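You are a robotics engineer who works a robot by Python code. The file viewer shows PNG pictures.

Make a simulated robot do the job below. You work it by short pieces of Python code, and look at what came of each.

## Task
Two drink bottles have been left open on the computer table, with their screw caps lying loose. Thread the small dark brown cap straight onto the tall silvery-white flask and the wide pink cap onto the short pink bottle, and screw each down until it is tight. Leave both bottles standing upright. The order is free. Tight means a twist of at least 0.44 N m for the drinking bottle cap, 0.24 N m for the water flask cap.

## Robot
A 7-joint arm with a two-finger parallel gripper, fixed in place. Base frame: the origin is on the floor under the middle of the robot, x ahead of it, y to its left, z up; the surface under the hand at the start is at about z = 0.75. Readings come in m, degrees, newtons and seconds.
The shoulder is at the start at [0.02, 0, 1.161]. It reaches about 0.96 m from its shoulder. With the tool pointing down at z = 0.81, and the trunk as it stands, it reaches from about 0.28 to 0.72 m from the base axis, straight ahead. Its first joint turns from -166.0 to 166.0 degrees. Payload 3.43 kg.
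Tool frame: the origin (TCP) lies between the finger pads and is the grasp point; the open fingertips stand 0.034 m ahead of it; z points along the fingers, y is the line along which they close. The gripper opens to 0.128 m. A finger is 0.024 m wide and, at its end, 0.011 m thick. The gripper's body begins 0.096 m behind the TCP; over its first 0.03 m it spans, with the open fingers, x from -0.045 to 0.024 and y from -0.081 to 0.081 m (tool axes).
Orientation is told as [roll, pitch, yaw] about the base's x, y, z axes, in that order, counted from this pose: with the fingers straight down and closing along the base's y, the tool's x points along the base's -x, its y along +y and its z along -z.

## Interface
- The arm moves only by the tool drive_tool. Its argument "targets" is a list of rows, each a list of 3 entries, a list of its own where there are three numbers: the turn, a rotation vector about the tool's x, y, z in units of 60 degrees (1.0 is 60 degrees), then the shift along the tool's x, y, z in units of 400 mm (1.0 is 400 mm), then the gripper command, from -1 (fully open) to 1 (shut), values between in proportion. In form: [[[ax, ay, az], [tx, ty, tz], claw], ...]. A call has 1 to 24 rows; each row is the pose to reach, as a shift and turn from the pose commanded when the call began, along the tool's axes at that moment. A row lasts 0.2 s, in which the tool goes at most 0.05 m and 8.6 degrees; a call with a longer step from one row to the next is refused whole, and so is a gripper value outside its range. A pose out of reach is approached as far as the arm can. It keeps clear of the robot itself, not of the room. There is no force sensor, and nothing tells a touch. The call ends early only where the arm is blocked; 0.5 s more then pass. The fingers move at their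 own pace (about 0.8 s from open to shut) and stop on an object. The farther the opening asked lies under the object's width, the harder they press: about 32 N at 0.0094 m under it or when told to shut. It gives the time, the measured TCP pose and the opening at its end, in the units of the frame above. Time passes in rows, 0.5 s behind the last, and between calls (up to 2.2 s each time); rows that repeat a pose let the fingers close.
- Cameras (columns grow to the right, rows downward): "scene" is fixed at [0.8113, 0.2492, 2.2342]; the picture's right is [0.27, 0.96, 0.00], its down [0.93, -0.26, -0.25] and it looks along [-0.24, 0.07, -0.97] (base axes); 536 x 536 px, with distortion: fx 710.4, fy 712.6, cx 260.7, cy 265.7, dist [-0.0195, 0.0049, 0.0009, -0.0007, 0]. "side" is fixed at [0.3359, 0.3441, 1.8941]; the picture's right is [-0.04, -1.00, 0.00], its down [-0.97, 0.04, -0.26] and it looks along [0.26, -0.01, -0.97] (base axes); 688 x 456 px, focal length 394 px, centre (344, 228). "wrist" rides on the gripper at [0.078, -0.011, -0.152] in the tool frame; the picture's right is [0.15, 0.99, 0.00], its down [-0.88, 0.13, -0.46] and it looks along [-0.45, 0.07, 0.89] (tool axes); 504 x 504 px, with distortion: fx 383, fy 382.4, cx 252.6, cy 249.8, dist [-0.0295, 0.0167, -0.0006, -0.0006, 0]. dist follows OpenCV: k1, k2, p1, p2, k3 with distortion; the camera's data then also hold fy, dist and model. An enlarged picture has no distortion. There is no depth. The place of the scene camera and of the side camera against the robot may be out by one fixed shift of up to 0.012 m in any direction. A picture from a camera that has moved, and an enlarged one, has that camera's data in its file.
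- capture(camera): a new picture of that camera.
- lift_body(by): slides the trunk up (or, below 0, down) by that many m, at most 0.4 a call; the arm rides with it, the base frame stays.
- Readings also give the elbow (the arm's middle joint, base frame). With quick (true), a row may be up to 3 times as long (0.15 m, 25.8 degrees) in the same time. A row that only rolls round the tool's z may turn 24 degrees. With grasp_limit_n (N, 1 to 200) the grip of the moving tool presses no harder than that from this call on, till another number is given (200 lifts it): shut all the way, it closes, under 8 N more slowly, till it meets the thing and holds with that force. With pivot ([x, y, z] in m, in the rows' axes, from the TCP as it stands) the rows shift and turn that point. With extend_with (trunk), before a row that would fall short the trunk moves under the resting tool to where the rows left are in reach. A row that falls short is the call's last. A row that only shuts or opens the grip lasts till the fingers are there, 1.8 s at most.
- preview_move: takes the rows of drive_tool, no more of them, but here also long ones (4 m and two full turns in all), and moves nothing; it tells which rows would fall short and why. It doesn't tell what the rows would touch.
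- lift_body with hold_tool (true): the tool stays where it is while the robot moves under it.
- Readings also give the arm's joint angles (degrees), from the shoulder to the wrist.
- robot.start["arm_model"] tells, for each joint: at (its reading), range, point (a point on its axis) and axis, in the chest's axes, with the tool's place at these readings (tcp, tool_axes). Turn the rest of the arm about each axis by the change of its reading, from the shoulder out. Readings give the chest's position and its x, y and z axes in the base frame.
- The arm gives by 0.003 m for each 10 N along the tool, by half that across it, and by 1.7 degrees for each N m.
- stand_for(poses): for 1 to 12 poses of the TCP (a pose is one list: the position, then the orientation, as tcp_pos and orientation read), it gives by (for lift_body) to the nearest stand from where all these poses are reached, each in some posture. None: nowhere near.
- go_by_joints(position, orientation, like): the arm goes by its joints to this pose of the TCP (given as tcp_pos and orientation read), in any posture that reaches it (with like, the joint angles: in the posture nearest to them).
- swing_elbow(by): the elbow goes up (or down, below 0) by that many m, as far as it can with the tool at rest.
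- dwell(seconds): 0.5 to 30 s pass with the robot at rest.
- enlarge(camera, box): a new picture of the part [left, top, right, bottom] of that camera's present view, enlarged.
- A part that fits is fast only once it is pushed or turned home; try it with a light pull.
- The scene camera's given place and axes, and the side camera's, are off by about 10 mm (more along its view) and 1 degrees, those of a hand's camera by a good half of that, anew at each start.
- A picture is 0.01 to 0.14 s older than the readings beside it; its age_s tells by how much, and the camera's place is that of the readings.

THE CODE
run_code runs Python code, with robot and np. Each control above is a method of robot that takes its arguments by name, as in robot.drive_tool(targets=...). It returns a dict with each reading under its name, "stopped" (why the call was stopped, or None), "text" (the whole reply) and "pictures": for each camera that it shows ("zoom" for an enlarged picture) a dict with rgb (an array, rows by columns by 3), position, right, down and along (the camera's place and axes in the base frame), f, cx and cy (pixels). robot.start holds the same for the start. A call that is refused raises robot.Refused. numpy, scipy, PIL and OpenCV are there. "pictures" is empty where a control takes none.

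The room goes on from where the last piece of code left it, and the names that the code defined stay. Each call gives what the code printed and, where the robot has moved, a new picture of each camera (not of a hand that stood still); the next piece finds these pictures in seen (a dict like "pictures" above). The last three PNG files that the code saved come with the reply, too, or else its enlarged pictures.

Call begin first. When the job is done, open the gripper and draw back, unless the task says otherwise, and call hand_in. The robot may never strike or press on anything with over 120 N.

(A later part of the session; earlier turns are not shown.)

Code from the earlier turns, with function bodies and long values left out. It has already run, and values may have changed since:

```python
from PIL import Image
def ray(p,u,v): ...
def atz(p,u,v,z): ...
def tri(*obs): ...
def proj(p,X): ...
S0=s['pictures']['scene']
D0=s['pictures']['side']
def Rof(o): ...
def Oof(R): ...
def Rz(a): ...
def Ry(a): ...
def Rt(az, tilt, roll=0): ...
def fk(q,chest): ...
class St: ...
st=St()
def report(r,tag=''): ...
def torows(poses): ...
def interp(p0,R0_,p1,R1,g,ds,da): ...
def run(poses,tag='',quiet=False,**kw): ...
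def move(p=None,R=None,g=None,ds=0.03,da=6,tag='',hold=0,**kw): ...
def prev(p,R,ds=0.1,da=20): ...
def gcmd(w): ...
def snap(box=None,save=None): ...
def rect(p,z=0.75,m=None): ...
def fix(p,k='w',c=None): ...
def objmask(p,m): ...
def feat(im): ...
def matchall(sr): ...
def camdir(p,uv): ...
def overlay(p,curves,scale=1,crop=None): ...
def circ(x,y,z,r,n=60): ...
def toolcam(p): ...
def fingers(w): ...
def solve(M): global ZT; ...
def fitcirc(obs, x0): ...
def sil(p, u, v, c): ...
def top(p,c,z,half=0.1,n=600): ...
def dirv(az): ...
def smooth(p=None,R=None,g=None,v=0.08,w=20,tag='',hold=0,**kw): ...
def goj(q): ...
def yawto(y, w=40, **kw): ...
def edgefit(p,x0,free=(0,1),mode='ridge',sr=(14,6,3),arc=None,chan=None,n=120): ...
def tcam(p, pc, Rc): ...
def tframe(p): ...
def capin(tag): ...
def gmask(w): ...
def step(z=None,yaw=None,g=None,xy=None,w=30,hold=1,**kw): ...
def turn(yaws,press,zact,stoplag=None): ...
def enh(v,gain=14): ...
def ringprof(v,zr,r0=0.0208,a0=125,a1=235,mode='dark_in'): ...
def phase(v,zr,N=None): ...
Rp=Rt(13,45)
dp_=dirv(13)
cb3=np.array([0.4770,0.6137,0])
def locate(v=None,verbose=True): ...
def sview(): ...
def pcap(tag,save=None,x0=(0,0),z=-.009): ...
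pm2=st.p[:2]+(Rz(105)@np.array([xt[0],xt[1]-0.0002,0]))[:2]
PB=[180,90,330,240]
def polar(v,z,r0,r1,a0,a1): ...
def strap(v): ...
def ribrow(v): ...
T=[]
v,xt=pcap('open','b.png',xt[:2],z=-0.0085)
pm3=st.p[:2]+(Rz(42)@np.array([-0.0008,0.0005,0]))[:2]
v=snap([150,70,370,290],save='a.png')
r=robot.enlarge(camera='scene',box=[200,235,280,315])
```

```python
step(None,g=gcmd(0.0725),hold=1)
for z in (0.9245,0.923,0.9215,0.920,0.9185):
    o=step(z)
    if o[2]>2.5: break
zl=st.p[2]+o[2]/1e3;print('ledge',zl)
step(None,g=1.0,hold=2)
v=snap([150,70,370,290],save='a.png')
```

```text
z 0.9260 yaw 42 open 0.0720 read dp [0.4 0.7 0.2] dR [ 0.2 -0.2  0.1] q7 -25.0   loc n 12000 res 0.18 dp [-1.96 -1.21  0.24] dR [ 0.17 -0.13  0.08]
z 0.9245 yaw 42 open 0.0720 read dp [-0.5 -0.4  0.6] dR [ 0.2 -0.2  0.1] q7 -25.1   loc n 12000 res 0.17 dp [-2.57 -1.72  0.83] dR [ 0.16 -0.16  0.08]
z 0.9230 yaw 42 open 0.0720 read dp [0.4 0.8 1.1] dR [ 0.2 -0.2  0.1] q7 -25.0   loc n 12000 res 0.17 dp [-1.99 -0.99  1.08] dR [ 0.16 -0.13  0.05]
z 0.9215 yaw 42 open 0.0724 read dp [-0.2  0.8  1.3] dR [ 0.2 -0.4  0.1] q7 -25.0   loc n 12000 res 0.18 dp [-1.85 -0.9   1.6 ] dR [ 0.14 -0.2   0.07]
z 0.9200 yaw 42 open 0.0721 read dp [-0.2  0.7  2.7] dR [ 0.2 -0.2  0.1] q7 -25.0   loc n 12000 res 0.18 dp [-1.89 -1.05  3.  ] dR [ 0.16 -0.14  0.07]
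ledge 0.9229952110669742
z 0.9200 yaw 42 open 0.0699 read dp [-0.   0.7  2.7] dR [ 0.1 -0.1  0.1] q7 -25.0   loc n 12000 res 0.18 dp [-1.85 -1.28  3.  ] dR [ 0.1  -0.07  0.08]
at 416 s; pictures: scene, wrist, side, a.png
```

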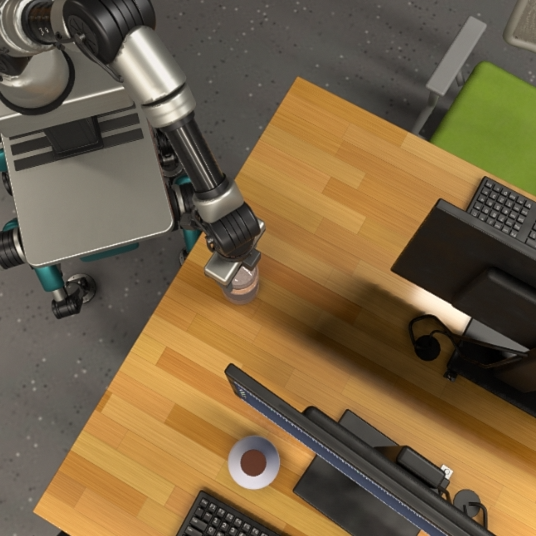

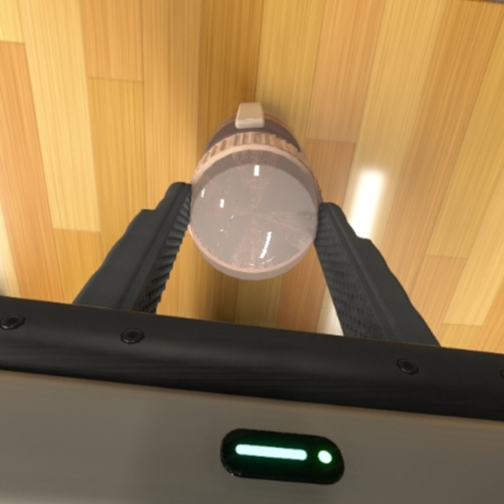

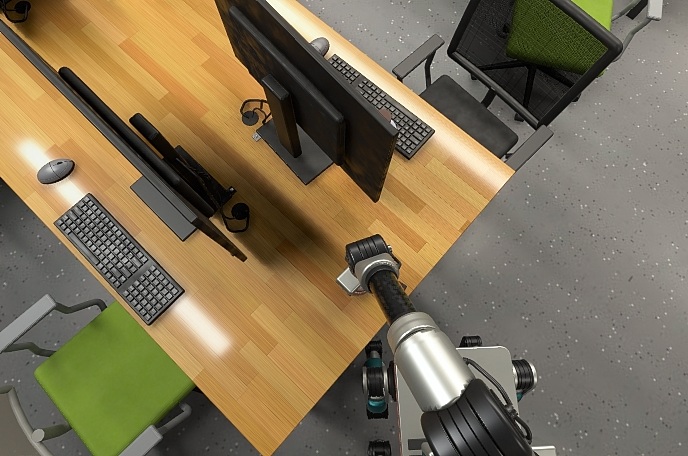

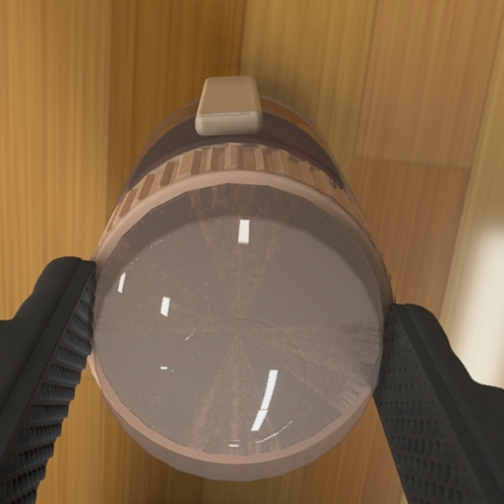

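```python
PB2=[190,85,320,215]
def strap2(v):
    t,c=polar(v,-0.0465-0.0243,.0425,.0445,140,240);b=c[:,2];th=(np.percentile(b,92)+np.percentile(b,50))/2
    from scipy.ndimage import label
    L,n=label(b>th);k=np.argmax(np.bincount(L)[1:])+1;tt=t[L==k]
    return 'strap %.1f..%.1f mid %.2f'%(tt[0],tt[-1],(tt[0]+tt[-1])/2)
T=[];ok=True
for pr in (0.012,0.018,0.023):
    o=step(0.9226-pr)
    if o[2]<pr*1e3-2 or st.last['opening']>0.073: ok=False;break
v=snap(PB2);print(strap2(v));T.append(ribrow(v))
if ok:
    for y in range(39,26,-3):
        o=step(None,y,w=8);v=snap(PB2);print('      ',strap2(v));T.append(ribrow(v))
        if o[5]>1.75 or o[2]<20: break
while len(T)%3: T.append(T[0]*0)
Image.fromarray(np.vstack([np.hstack(T[i:i+3]) for i in range(0,len(T),3)])).save('a.png')
```

```text
z 0.9106 yaw 42 open 0.0699 read dp [ 0.2  0.8 12. ] dR [ 0.2 -0.2  0.1] q7 -25.0   loc n 12000 res 0.18 dp [-1.61 -1.07 12.26] dR [ 0.14 -0.07  0.08]
z 0.9046 yaw 42 open 0.0699 read dp [ 0.3  0.9 18. ] dR [ 0.3 -0.3  0.1] q7 -24.9   loc n 12000 res 0.17 dp [-1.29 -0.85 18.24] dR [ 0.22 -0.18  0.06]
z 0.8996 yaw 42 open 0.0699 read dp [-0.   0.1 22.3] dR [ 0.3 -0.3  0.1] q7 -24.9   loc n 12000 res 0.18 dp [-1.61 -1.5  23.27] dR [ 0.3  -0.16  0.01]
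strap 180.5..202.3 mid 191.40
z 0.8996 yaw 39 open 0.0698 read dp [-0.   0.6 22.3] dR [ 0.4 -0.3  1.2] q7 -23.4   loc n 12000 res 0.19 dp [-1.84 -1.41 23.27] dR [ 0.47 -0.24  1.18]
       strap 180.6..202.4 mid 191.50
z 0.8996 yaw 36 open 0.0698 read dp [ 1.3  1.4 23.4] dR [ 0.3 -0.3  0.7] q7 -20.3   loc n 12000 res 0.19 dp [-2.4  -0.65 23.26] dR [ 0.36 -0.19  0.8 ]
       strap 180.8..202.5 mid 191.65
z 0.8996 yaw 33 open 0.0698 read dp [ 1.4  2.5 21.6] dR [ 0.5 -0.4  0.8] q7 -18.0   loc n 12000 res 0.18 dp [-0.3   0.74 23.2 ] dR [ 0.57 -0.22  0.93]
       strap 181.4..203.3 mid 192.35
z 0.8996 yaw 30 open 0.0698 read dp [ 1.9  2.7 21.5] dR [ 0.6 -0.7  1. ] q7 -15.6   loc n 12000 res 0.19 dp [-0.03  1.1  23.12] dR [ 0.63 -0.57  1.07]
       strap 182.0..203.8 mid 192.90
z 0.8996 yaw 27 open 0.0698 read dp [ 2.4  2.7 22.4] dR [ 0.5 -0.7  1.5] q7 -13.2   loc n 12000 res 0.20 dp [-0.04  1.33 23.07] dR [ 0.53 -0.68  1.5 ]
       strap 183.5..205.3 mid 194.40
at 424 s; pictures: scene, wrist, side, a.png
```

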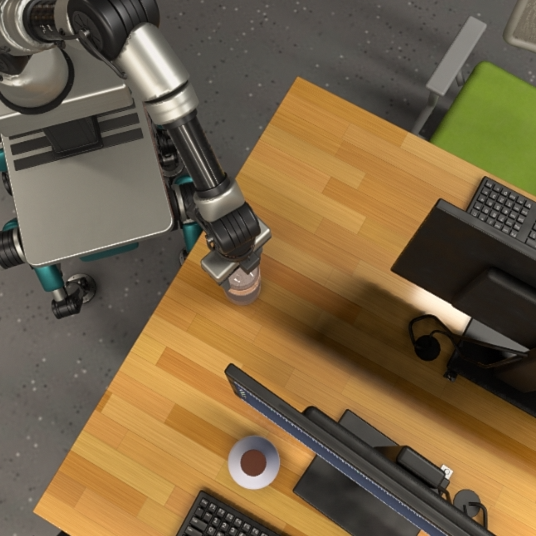

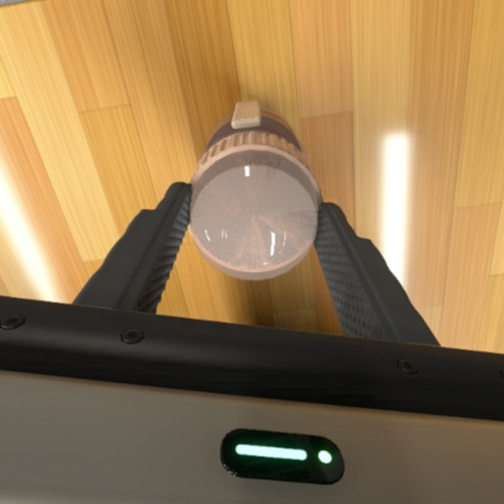

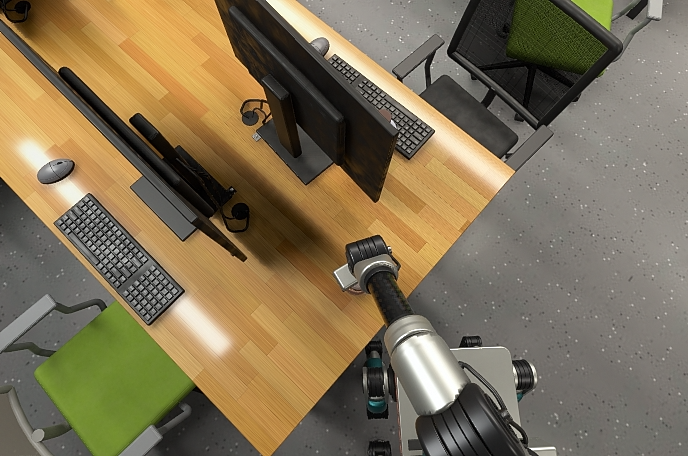

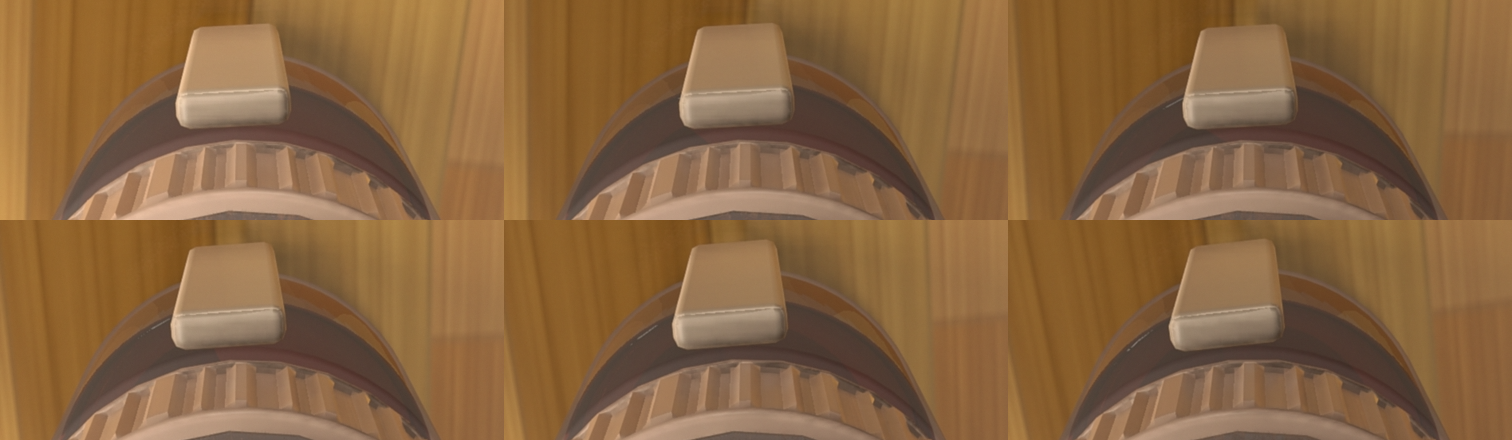

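```python
step(0.9222);v=snap(PB2);print(strap2(v));T=[ribrow(v)]
step(0.935);v=snap(PB2);print(strap2(v));T.append(ribrow(v))
step(None,89,w=25);v=snap(PB2);print(strap2(v));T.append(ribrow(v))
Image.fromarray(np.hstack(T)).save('a.png')
r=robot.enlarge(camera='scene',box=[200,235,280,315]);Image.fromarray(r['pictures']['zoom']['rgb']).save('b.png')
```

```text
z 0.9222 yaw 27 open 0.0699 read dp [-0.1  1.   0.9] dR [ 0.2 -0.2  0.2] q7 -13.2   loc n 12000 res 0.20 dp [-2.01 -0.8   1.05] dR [ 0.33 -0.2   0.21]
strap 183.5..205.5 mid 194.50
z 0.9350 yaw 27 open 0.0699 read dp [-1.9  0.7 -1.3] dR [ 0.1 -0.2  0.1] q7 -12.6   loc n 12000 res 0.19 dp [-2.08 -1.01  0.25] dR [0.16 0.02 0.2 ]
strap 183.5..205.5 mid 194.50
z 0.9350 yaw 89 open 0.0699 read dp [0.5 0.3 0.7] dR [ 0.   0.2 -0.2] q7 -64.4   loc n 12000 res 0.21 dp [-2.34 -1.37  1.54] dR [ 0.32 -0.27 -0.15]
strap 183.2..205.3 mid 194.25
at 432 s; pictures: scene, wrist, side, a.png, b.png
```

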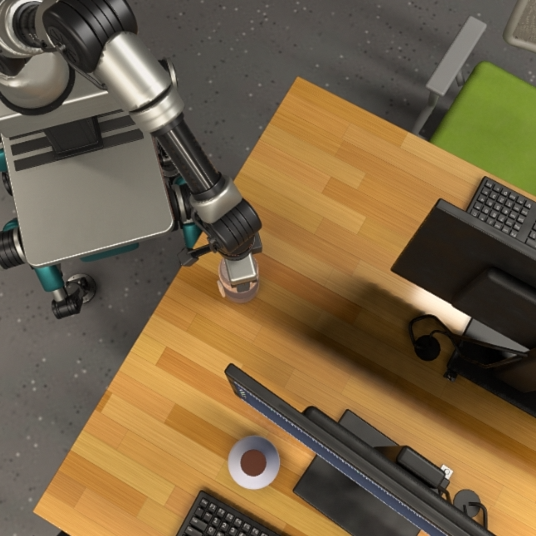

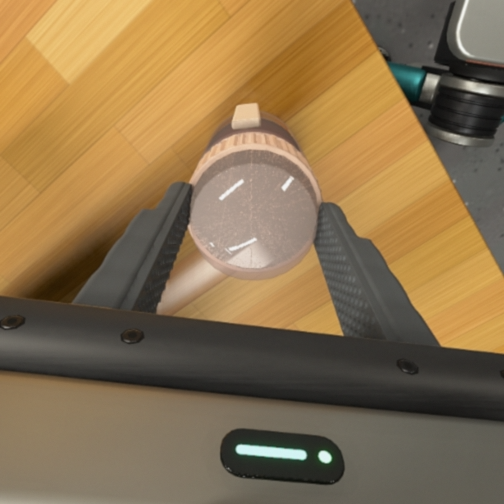

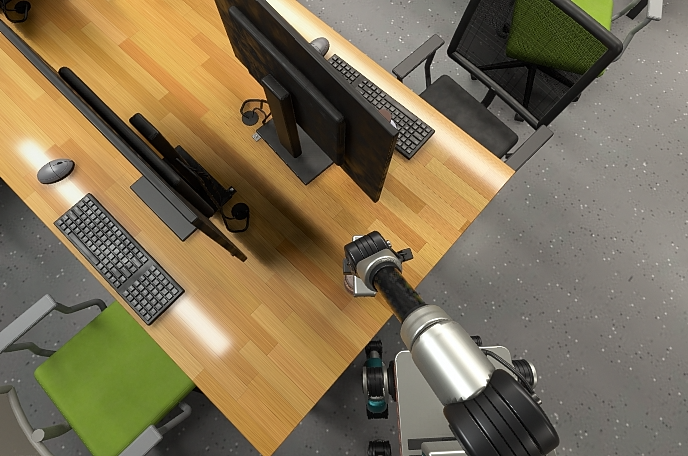

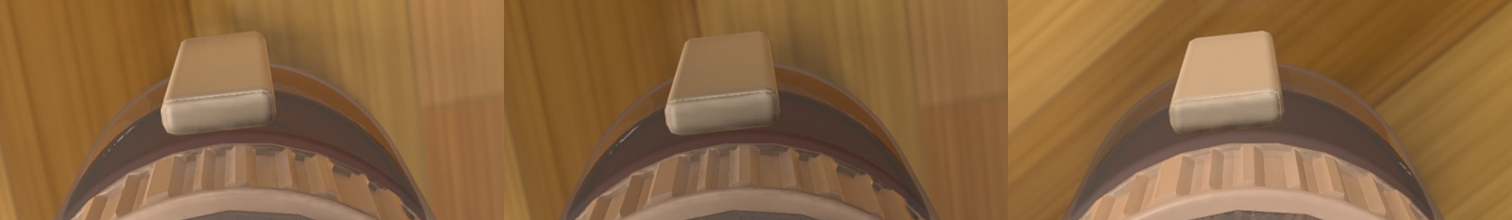

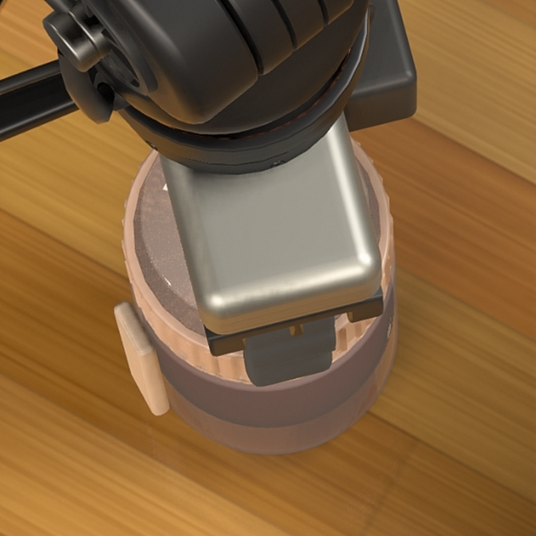

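```python
p4=np.array([0.385,0.520,0])
smooth([st.p[0],st.p[1],0.945],v=0.03)
smooth([p4[0],p4[1],0.945],v=0.07)
smooth([p4[0],p4[1],0.927],v=0.02)
move([p4[0],p4[1],0.9218],ds=0.002,hold=2)
run([(st.p,st.R,gcmd(w)) for w in (0.066,0.072,0.085,0.112)],'open')
smooth([p4[0],p4[1],0.99],v=0.05)
v=snap([150,70,370,290]);q=tcam(v,st.p,st.R)
x,e=edgefit(q,[p4[0],p4[1],.890,.038],free=(0,1),mode='out_dark',sr=(6,4,3),chan=(0,0.3,0.7),arc=[(89+100,89+260)]);print(x,e)
overlay(q,[(circ(*x),'red')],2).save('a.png')
```

```text
t 433.0 p [0.4701, 0.2838, 0.9458] o [0.2, 0.0, 88.8] open 0.0699 | dp(mm) [-1.8  0.4  0.8] dR [ 0.   0.2 -0.2] | q [-40.6, 39.6, -11.6, 94.4, 10.0, 47.1, -64.1] elb [0.2188, 0.1609, 1.4092] ch 1.1536 
 t 437.2 p [0.3851, 0.5195, 0.9452] o [0.1, 0.1, 89.0] open 0.0699 | dp(mm) [ 0.1 -0.5  0.2] dR [-0.1  0.1 -0. ] | q [-60.2, 54.5, -9.9, 65.3, 9.2, 61.1, -39.0] elb [0.1805, 0.2727, 1.337] ch 1.154 
 t 438.6 p [0.386, 0.5208, 0.9271] o [0.1, 0.1, 88.8] open 0.0699 | dp(mm) [1.  0.8 0.1] dR [-0.1  0.1 -0.2] | q [-60.0, 55.9, -9.6, 65.6, 9.2, 59.3, -39.0] elb [0.1835, 0.2709, 1.328] ch 1.154 
 t 439.7 p [0.3863, 0.5197, 0.9235] o [-0.1, -0.1, 88.9] open 0.0699 | dp(mm) [ 1.3 -0.3  1.7] dR [ 0.1 -0.1 -0.1] | q [-59.9, 56.4, -9.5, 65.5, 9.2, 58.9, -39.0] elb [0.1872, 0.2737, 1.3232] ch 1.1541 
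open t 440.9 p [0.3857, 0.5195, 0.9219] o [-0.1, -0.1, 88.9] open 0.1121 | dp(mm) [ 0.7 -0.5  0.1] dR [ 0.1 -0.1 -0.1] | q [-59.9, 56.4, -9.5, 65.5, 9.2, 58.8, -39.0] elb [0.1872, 0.2737, 1.3232] ch 1.154 
 t 442.7 p [0.3845, 0.5216, 0.9892] o [0.0, 0.0, 88.8] open 0.1121 | dp(mm) [-0.5  1.6 -0.8] dR [ 0.   0.  -0.2] | q [-60.9, 51.3, -11.3, 63.7, 9.7, 65.8, -39.0] elb [0.1721, 0.2589, 1.3527] ch 1.1536 
[0.386  0.5201 0.89   0.038 ] 0.45963023065435954
at 443 s; pictures: scene, wrist, side, a.png
```

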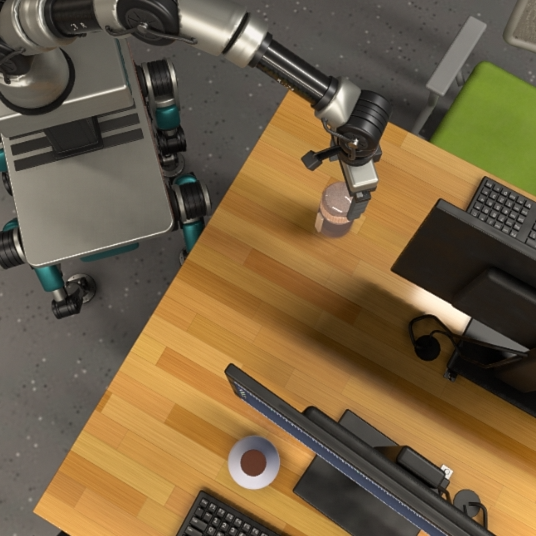

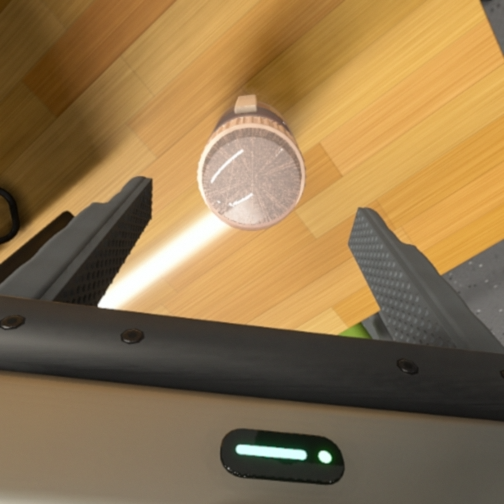

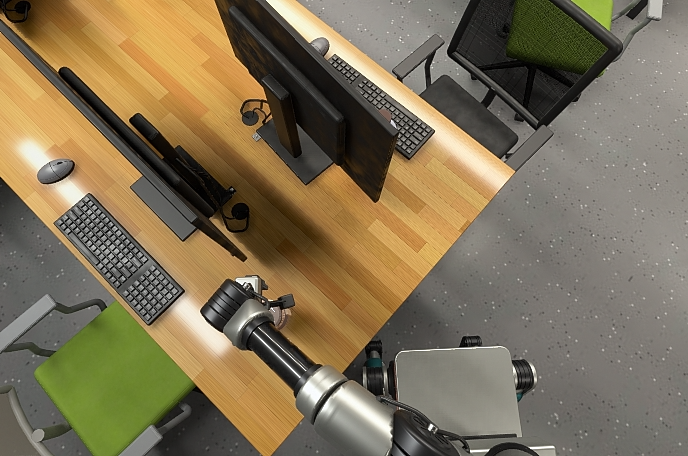

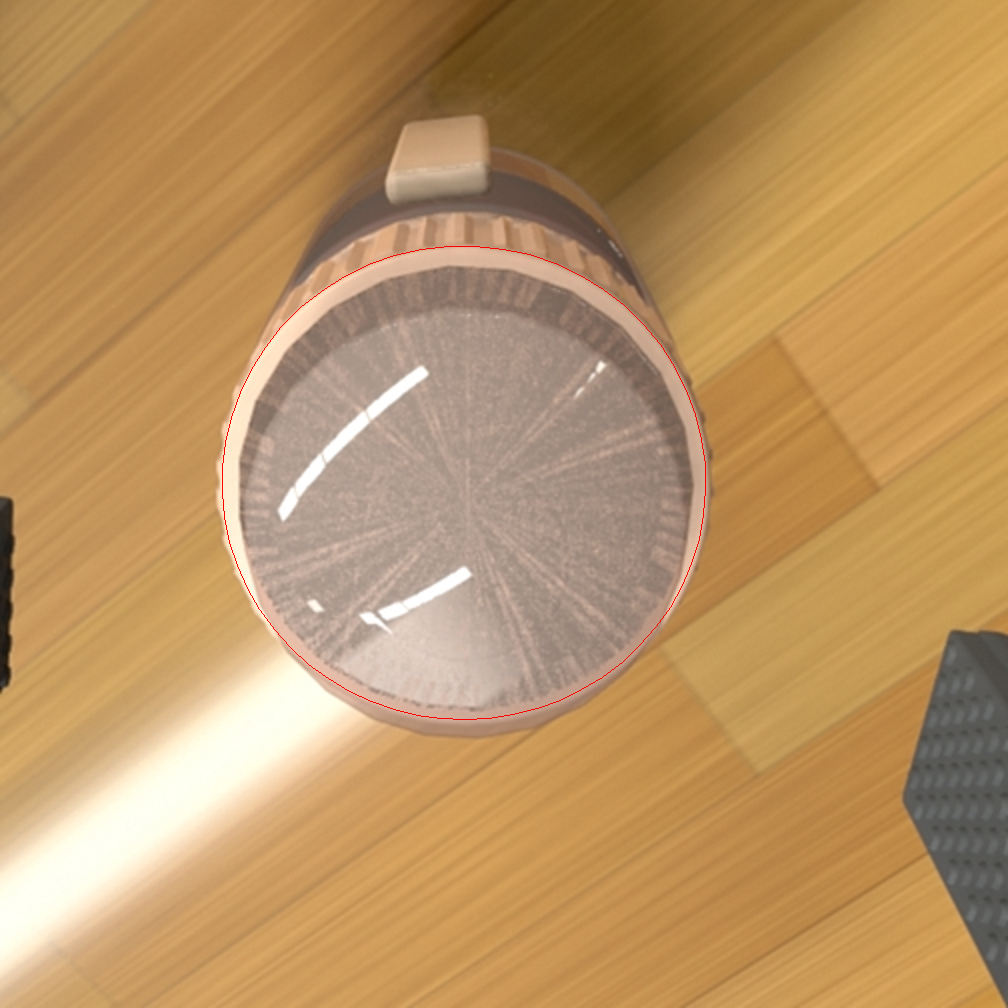

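```python
p4=np.array([x[0],x[1],0])
pq=p4-0.005*dp_-0.003*Rp[:,1]+[0,0,0.827]
smooth([0.36,0.52,1.0],Rt(20,10),w=25)
smooth([0.33,0.51,0.98],Rt(13,35),w=18)
smooth(pq-0.11*Rp[:,2],Rp,v=0.05,w=12)
v=snap([130,50,390,310]);q=fix(v)
overlay(q,[(circ(*p4[:2],z,r),c) for z,r,c in((.752,.039,'lime'),(.858,.039,'cyan'),(.890,.038,'red'))],2).save('a.png')
prev(pq,Rp,ds=0.03)
```

```text
t 445.9 p [0.3588, 0.5202, 0.9997] o [0.1, -10.0, 20.2] open 0.1121 | dp(mm) [-1.2  0.2 -0.3] dR [0.09 0.03 0.22] | q [-77.7, 45.4, -29.6, 78.9, 18.6, 52.7, 27.0] elb [0.0952, 0.2667, 1.3839] ch 1.1531 
 t 448.0 p [0.3292, 0.5106, 0.9808] o [0.0, -34.7, 13.1] open 0.1121 | dp(mm) [-0.8  0.6  0.8] dR [-0.07  0.29  0.1 ] | q [-105.4, 47.9, -48.8, 100.7, 10.0, 24.3, 52.2] elb [-0.0282, 0.279, 1.3809] ch 1.1532 
 t 451.4 p [0.3048, 0.4988, 0.905] o [0.1, -44.6, 13.0] open 0.1121 | dp(mm) [-1.2  0.3  0.2] dR [-0.02  0.41  0.07] | q [-105.5, 53.5, -37.5, 107.5, -53.2, 16.0, 122.5] elb [-0.0409, 0.3025, 1.3469] ch 1.1542 
every row is in reach
at 451 s; pictures: scene, wrist, side, a.png
```

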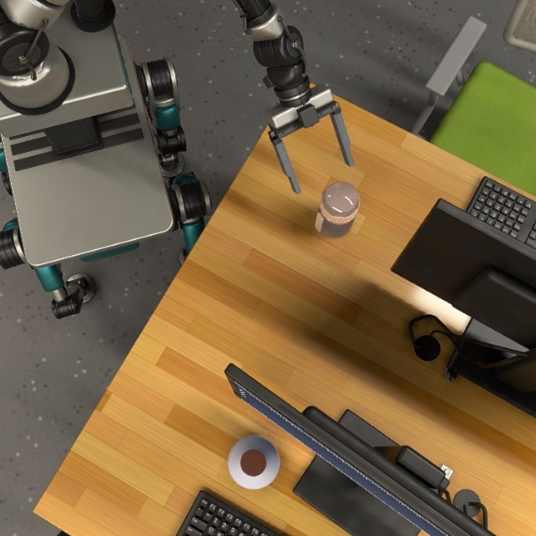

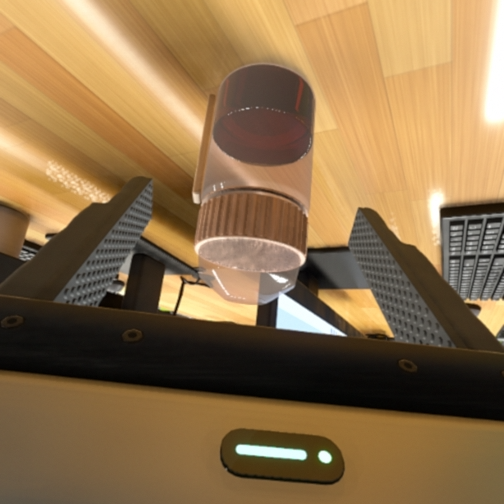

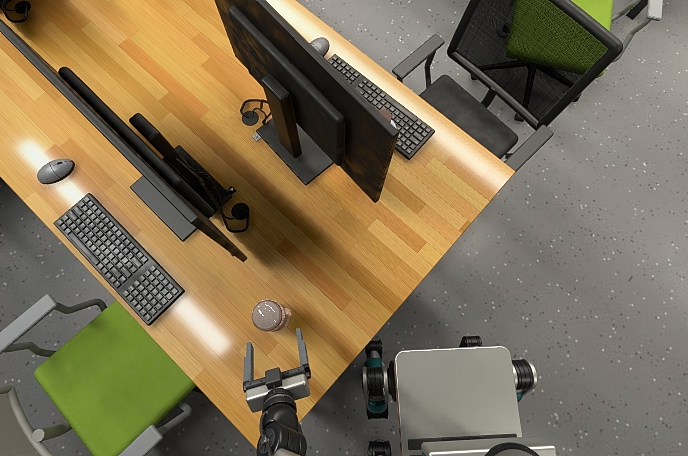

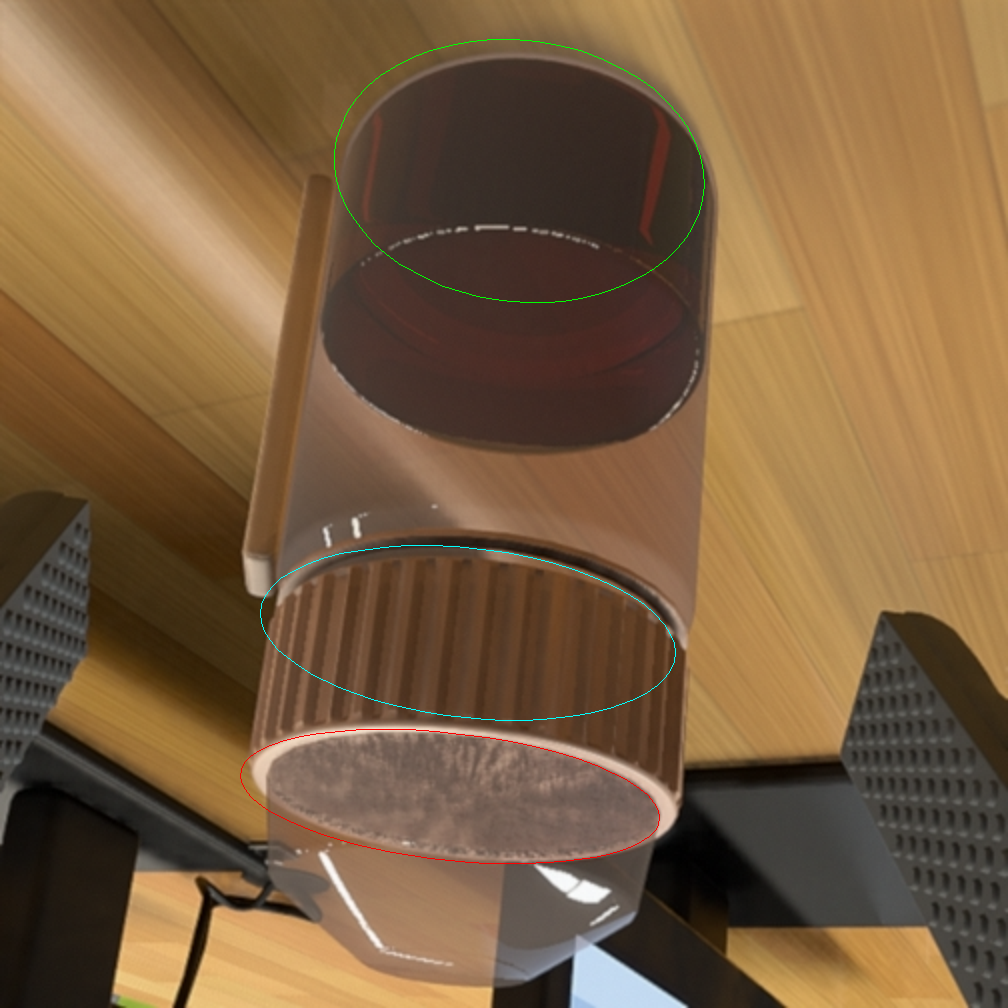

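```python
pq=pq+0.002*Rp[:,1]
smooth(pq,v=0.04,hold=1)
run([(st.p,st.R,gcmd(w)) for w in (0.10,0.094,0.089,0.084,0.079)],'close')
r=move(g=1.0,tag='shut',hold=1)
v=snap([100,20,420,340],save='a.png')
smooth(pq+[0,0,0.015],v=0.02)
ph=cb3+np.array([-0.003,0.001,0])-0.005*dp_-0.003*Rp[:,1]+[0,0,0.827]
smooth(ph-0.07*dp_+[0,0,0.015],v=0.05)
```

```text
t 454.5 p [0.3824, 0.517, 0.8285] o [0.0, -44.6, 13.0] open 0.1121 | dp(mm) [ 1.  -1.   1.5] dR [-0.09  0.39 -0.  ] | q [-95.5, 68.0, -37.3, 94.5, -52.1, 9.9, 122.3] elb [0.0083, 0.3454, 1.2617] ch 1.1542 
close t 456.2 p [0.3835, 0.5185, 0.8275] o [0.0, -44.6, 13.0] open 0.0859 | dp(mm) [2.1 0.5 0.5] dR [-0.09  0.39 -0.  ] | q [-95.5, 68.1, -37.2, 94.3, -52.1, 9.9, 122.2] elb [0.0088, 0.3425, 1.2662] ch 1.1541 
shut t 456.8 p [0.3835, 0.5185, 0.8275] o [0.0, -44.6, 13.0] open 0.0857 | dp(mm) [2.1 0.5 0.5] dR [-0.09  0.39 -0.  ] | q [-95.4, 68.1, -37.2, 94.3, -52.0, 9.9, 122.2] elb [0.0088, 0.3425, 1.2662] ch 1.1542 
 t 458.0 p [0.382, 0.5197, 0.8424] o [0.0, -44.6, 13.0] open 0.0857 | dp(mm) [0.6 1.7 0.4] dR [-0.09  0.39 -0.  ] | q [-95.0, 65.4, -36.4, 95.3, -52.6, 11.1, 120.9] elb [0.0127, 0.3422, 1.2787] ch 1.1544 
 t 460.1 p [0.4019, 0.5951, 0.841] o [0.0, -45.0, 12.8] open 0.0857 | dp(mm) [ 0.3  0.2 -1. ] dR [-0.   0.  -0.2] | q [-83.0, 68.3, -22.6, 75.0, -49.1, 25.5, 108.0] elb [0.0761, 0.3403, 1.2546] ch 1.1534
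at 460 s; pictures: scene, wrist, side, a.png
```

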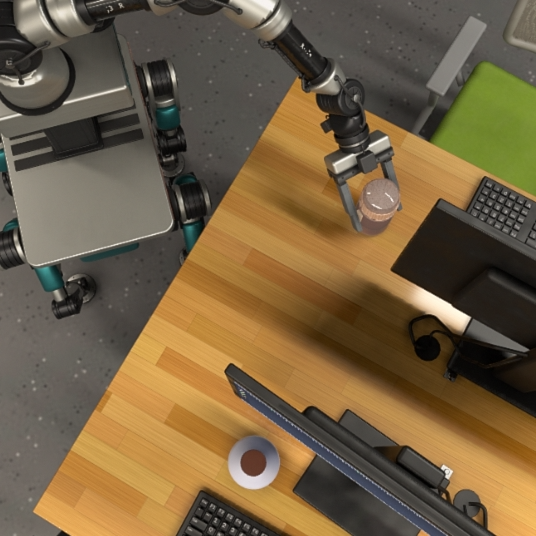

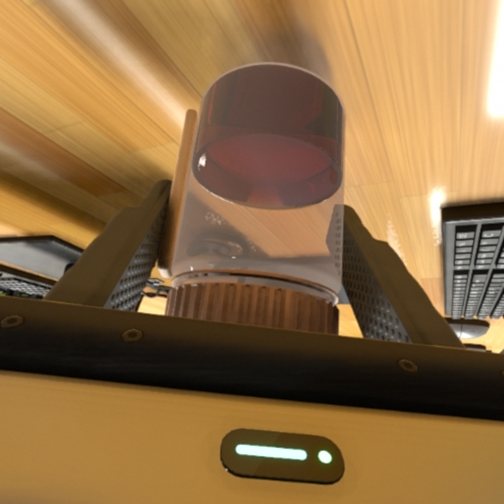

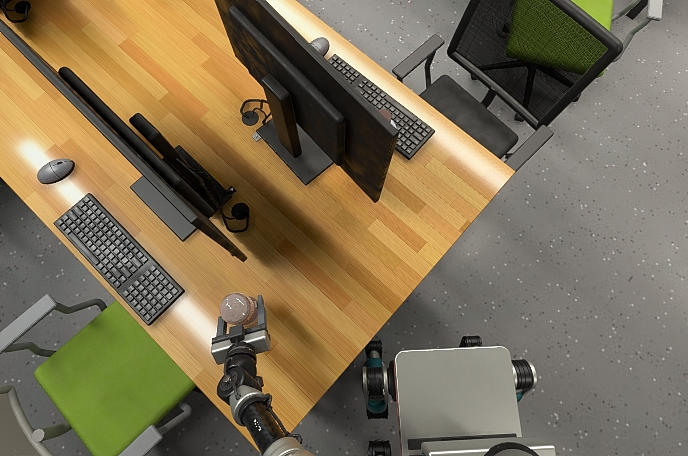

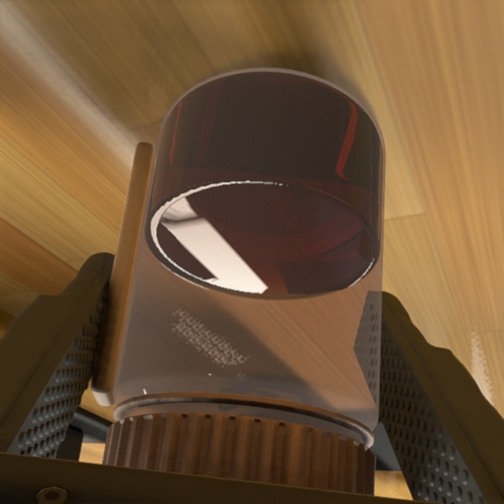

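```python
smooth(ph+[0,0,0.008],v=0.035)
move(ph+[0,0,-0.001],ds=0.002,hold=2)
run([(st.p,st.R,gcmd(w)) for w in (0.081,0.087,0.095,0.112)],'open')
smooth(st.p-0.11*Rp[:,2],v=0.045)
vfin=snap([130,50,390,310],save='a.png')
smooth([0.30,0.48,1.02],Rt(15,30),v=0.08,g=-1.0)
smooth([0.25,0.38,1.15],Rt(15,10),v=0.1)
r=robot.dwell(seconds=2);report(r)
Sf=robot.capture(camera='scene')['pictures']['scene'];Df=robot.capture(camera='side')['pictures']['side']
d1=np.abs(Sf['rgb'].astype(int)-S0['rgb']).max(2);d2=np.abs(Df['rgb'].astype(int)-D0['rgb']).max(2)
im=np.zeros((536,536+688),np.uint8);im[:,:536]=np.clip(d1*3,0,255);im[:456,536:]=np.clip(d2*3,0,255);Image.fromarray(im).save('b.png')
A=robot.enlarge(camera='scene',box=[330,180,450,300])['pictures']['zoom']['rgb'];B=robot.enlarge(camera='scene',box=[190,390,310,510])['pictures']['zoom']['rgb']
Image.fromarray(np.hstack([A,B])).save('c.png')
```

```text
t 462.6 p [0.4685, 0.61, 0.8354] o [0.1, -45.0, 12.8] open 0.0857 | dp(mm) [-1.3 -0.7  0.4] dR [ 0.07  0.02 -0.13] | q [-72.9, 73.9, -17.4, 60.6, -46.7, 28.7, 97.2] elb [0.1359, 0.3389, 1.2201] ch 1.1534 
 t 464.1 p [0.4698, 0.6104, 0.828] o [0.1, -45.0, 12.8] open 0.0857 | dp(mm) [-0.  -0.3  2. ] dR [ 0.07  0.02 -0.13] | q [-72.8, 75.0, -17.4, 59.6, -46.6, 28.7, 97.2] elb [0.1368, 0.3356, 1.211] ch 1.1534 
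open t 465.5 p [0.469, 0.611, 0.8276] o [0.1, -44.8, 12.8] open 0.1119 | dp(mm) [-0.8  0.3  1.6] dR [ 0.02  0.21 -0.13] | q [-72.7, 75.1, -17.3, 59.4, -46.5, 28.8, 97.1] elb [0.137, 0.3382, 1.2134] ch 1.1534 
 t 468.5 p [0.3949, 0.5925, 0.904] o [0.2, -44.8, 12.8] open 0.1119 | dp(mm) [ 0.9 -0.7  0.2] dR [ 0.09  0.23 -0.06] | q [-82.7, 60.0, -20.3, 79.1, -49.1, 28.8, 103.8] elb [0.0738, 0.3252, 1.3034] ch 1.1536 
 t 471.3 p [0.3, 0.4813, 1.0216] o [0.0, -30.1, 14.9] open 0.1278 | dp(mm) [0.  1.3 1.6] dR [ 0.03 -0.1  -0.1 ] | q [-77.6, 28.0, -8.6, 106.5, -38.7, 34.2, 86.0] elb [0.0676, 0.1903, 1.4558] ch 1.1536 
 t 473.7 p [0.2501, 0.38, 1.1515] o [0.1, -10.1, 15.0] open 0.1278 | dp(mm) [0.1 0.  1.5] dR [ 0.12 -0.07  0.02] | q [-61.5, 6.7, 1.6, 107.1, -8.9, 59.4, 52.1] elb [0.0554, 0.0671, 1.5077] ch 1.1536 
 t 475.7 p [0.25, 0.3796, 1.1511] o [0.1, -10.1, 15.0] open 0.1278 | dp(mm) [ 0.  -0.4  1.1] dR [ 0.12 -0.07  0.02] | q [-61.5, 6.7, 1.6, 107.2, -8.9, 59.4, 52.2] elb [0.0554, 0.0671, 1.5077] ch 1.1536
at 476 s; pictures: scene, wrist, side, a.png, b.png, c.png
```

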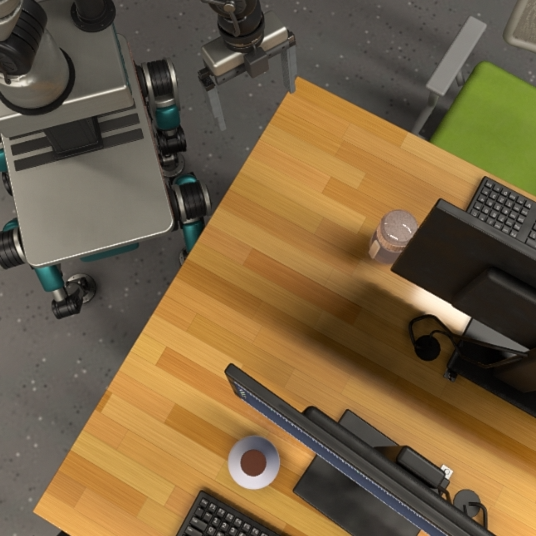

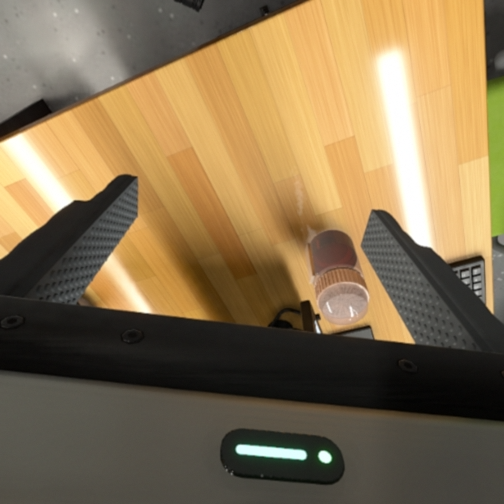

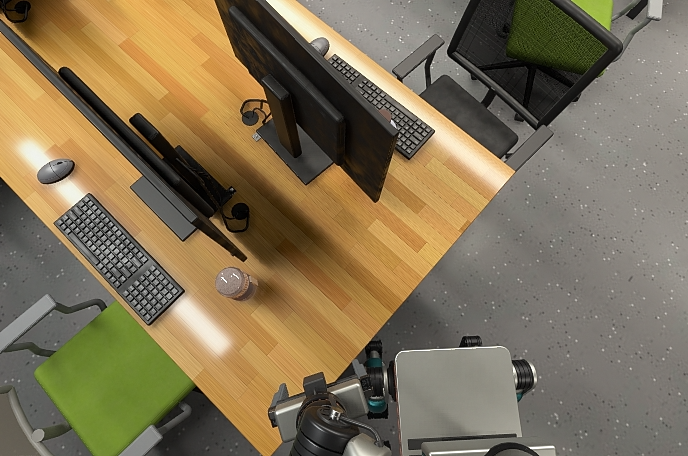

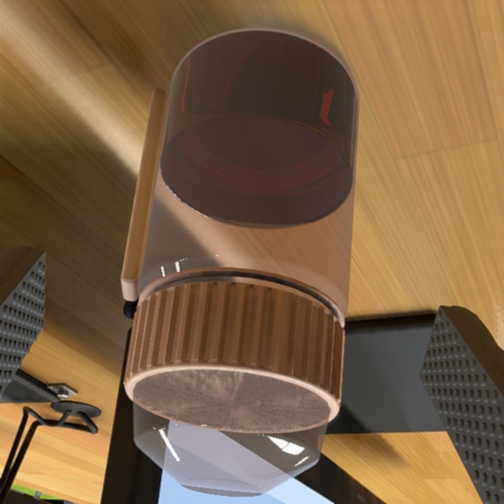

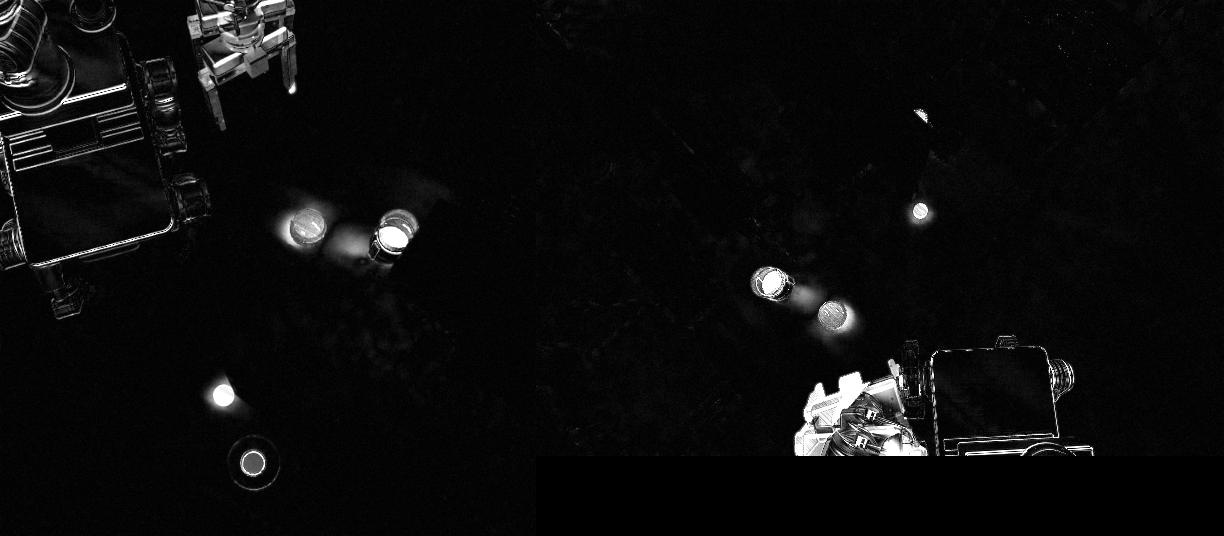

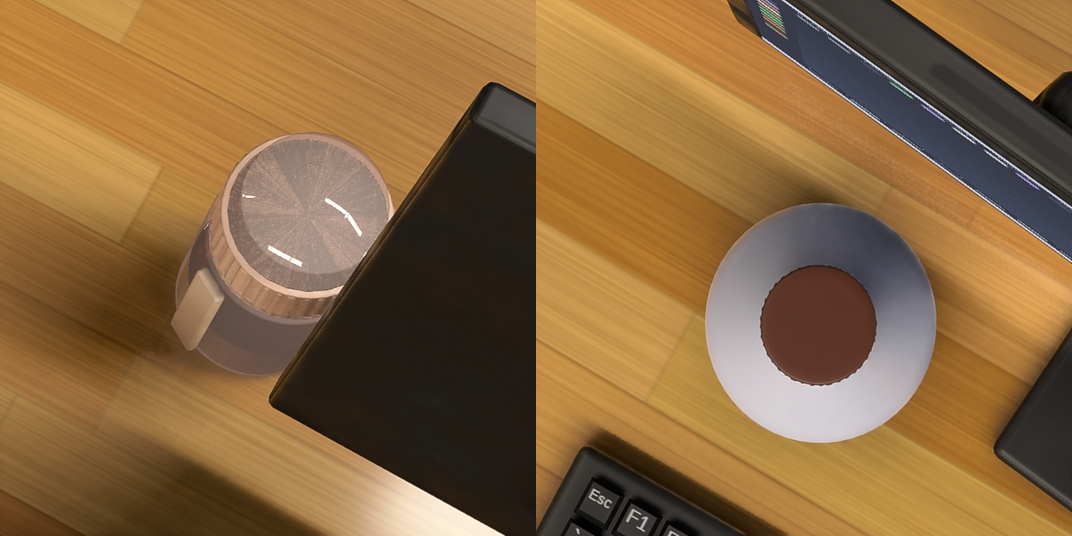

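Request:
hand_in()

```text
Handed in.
```

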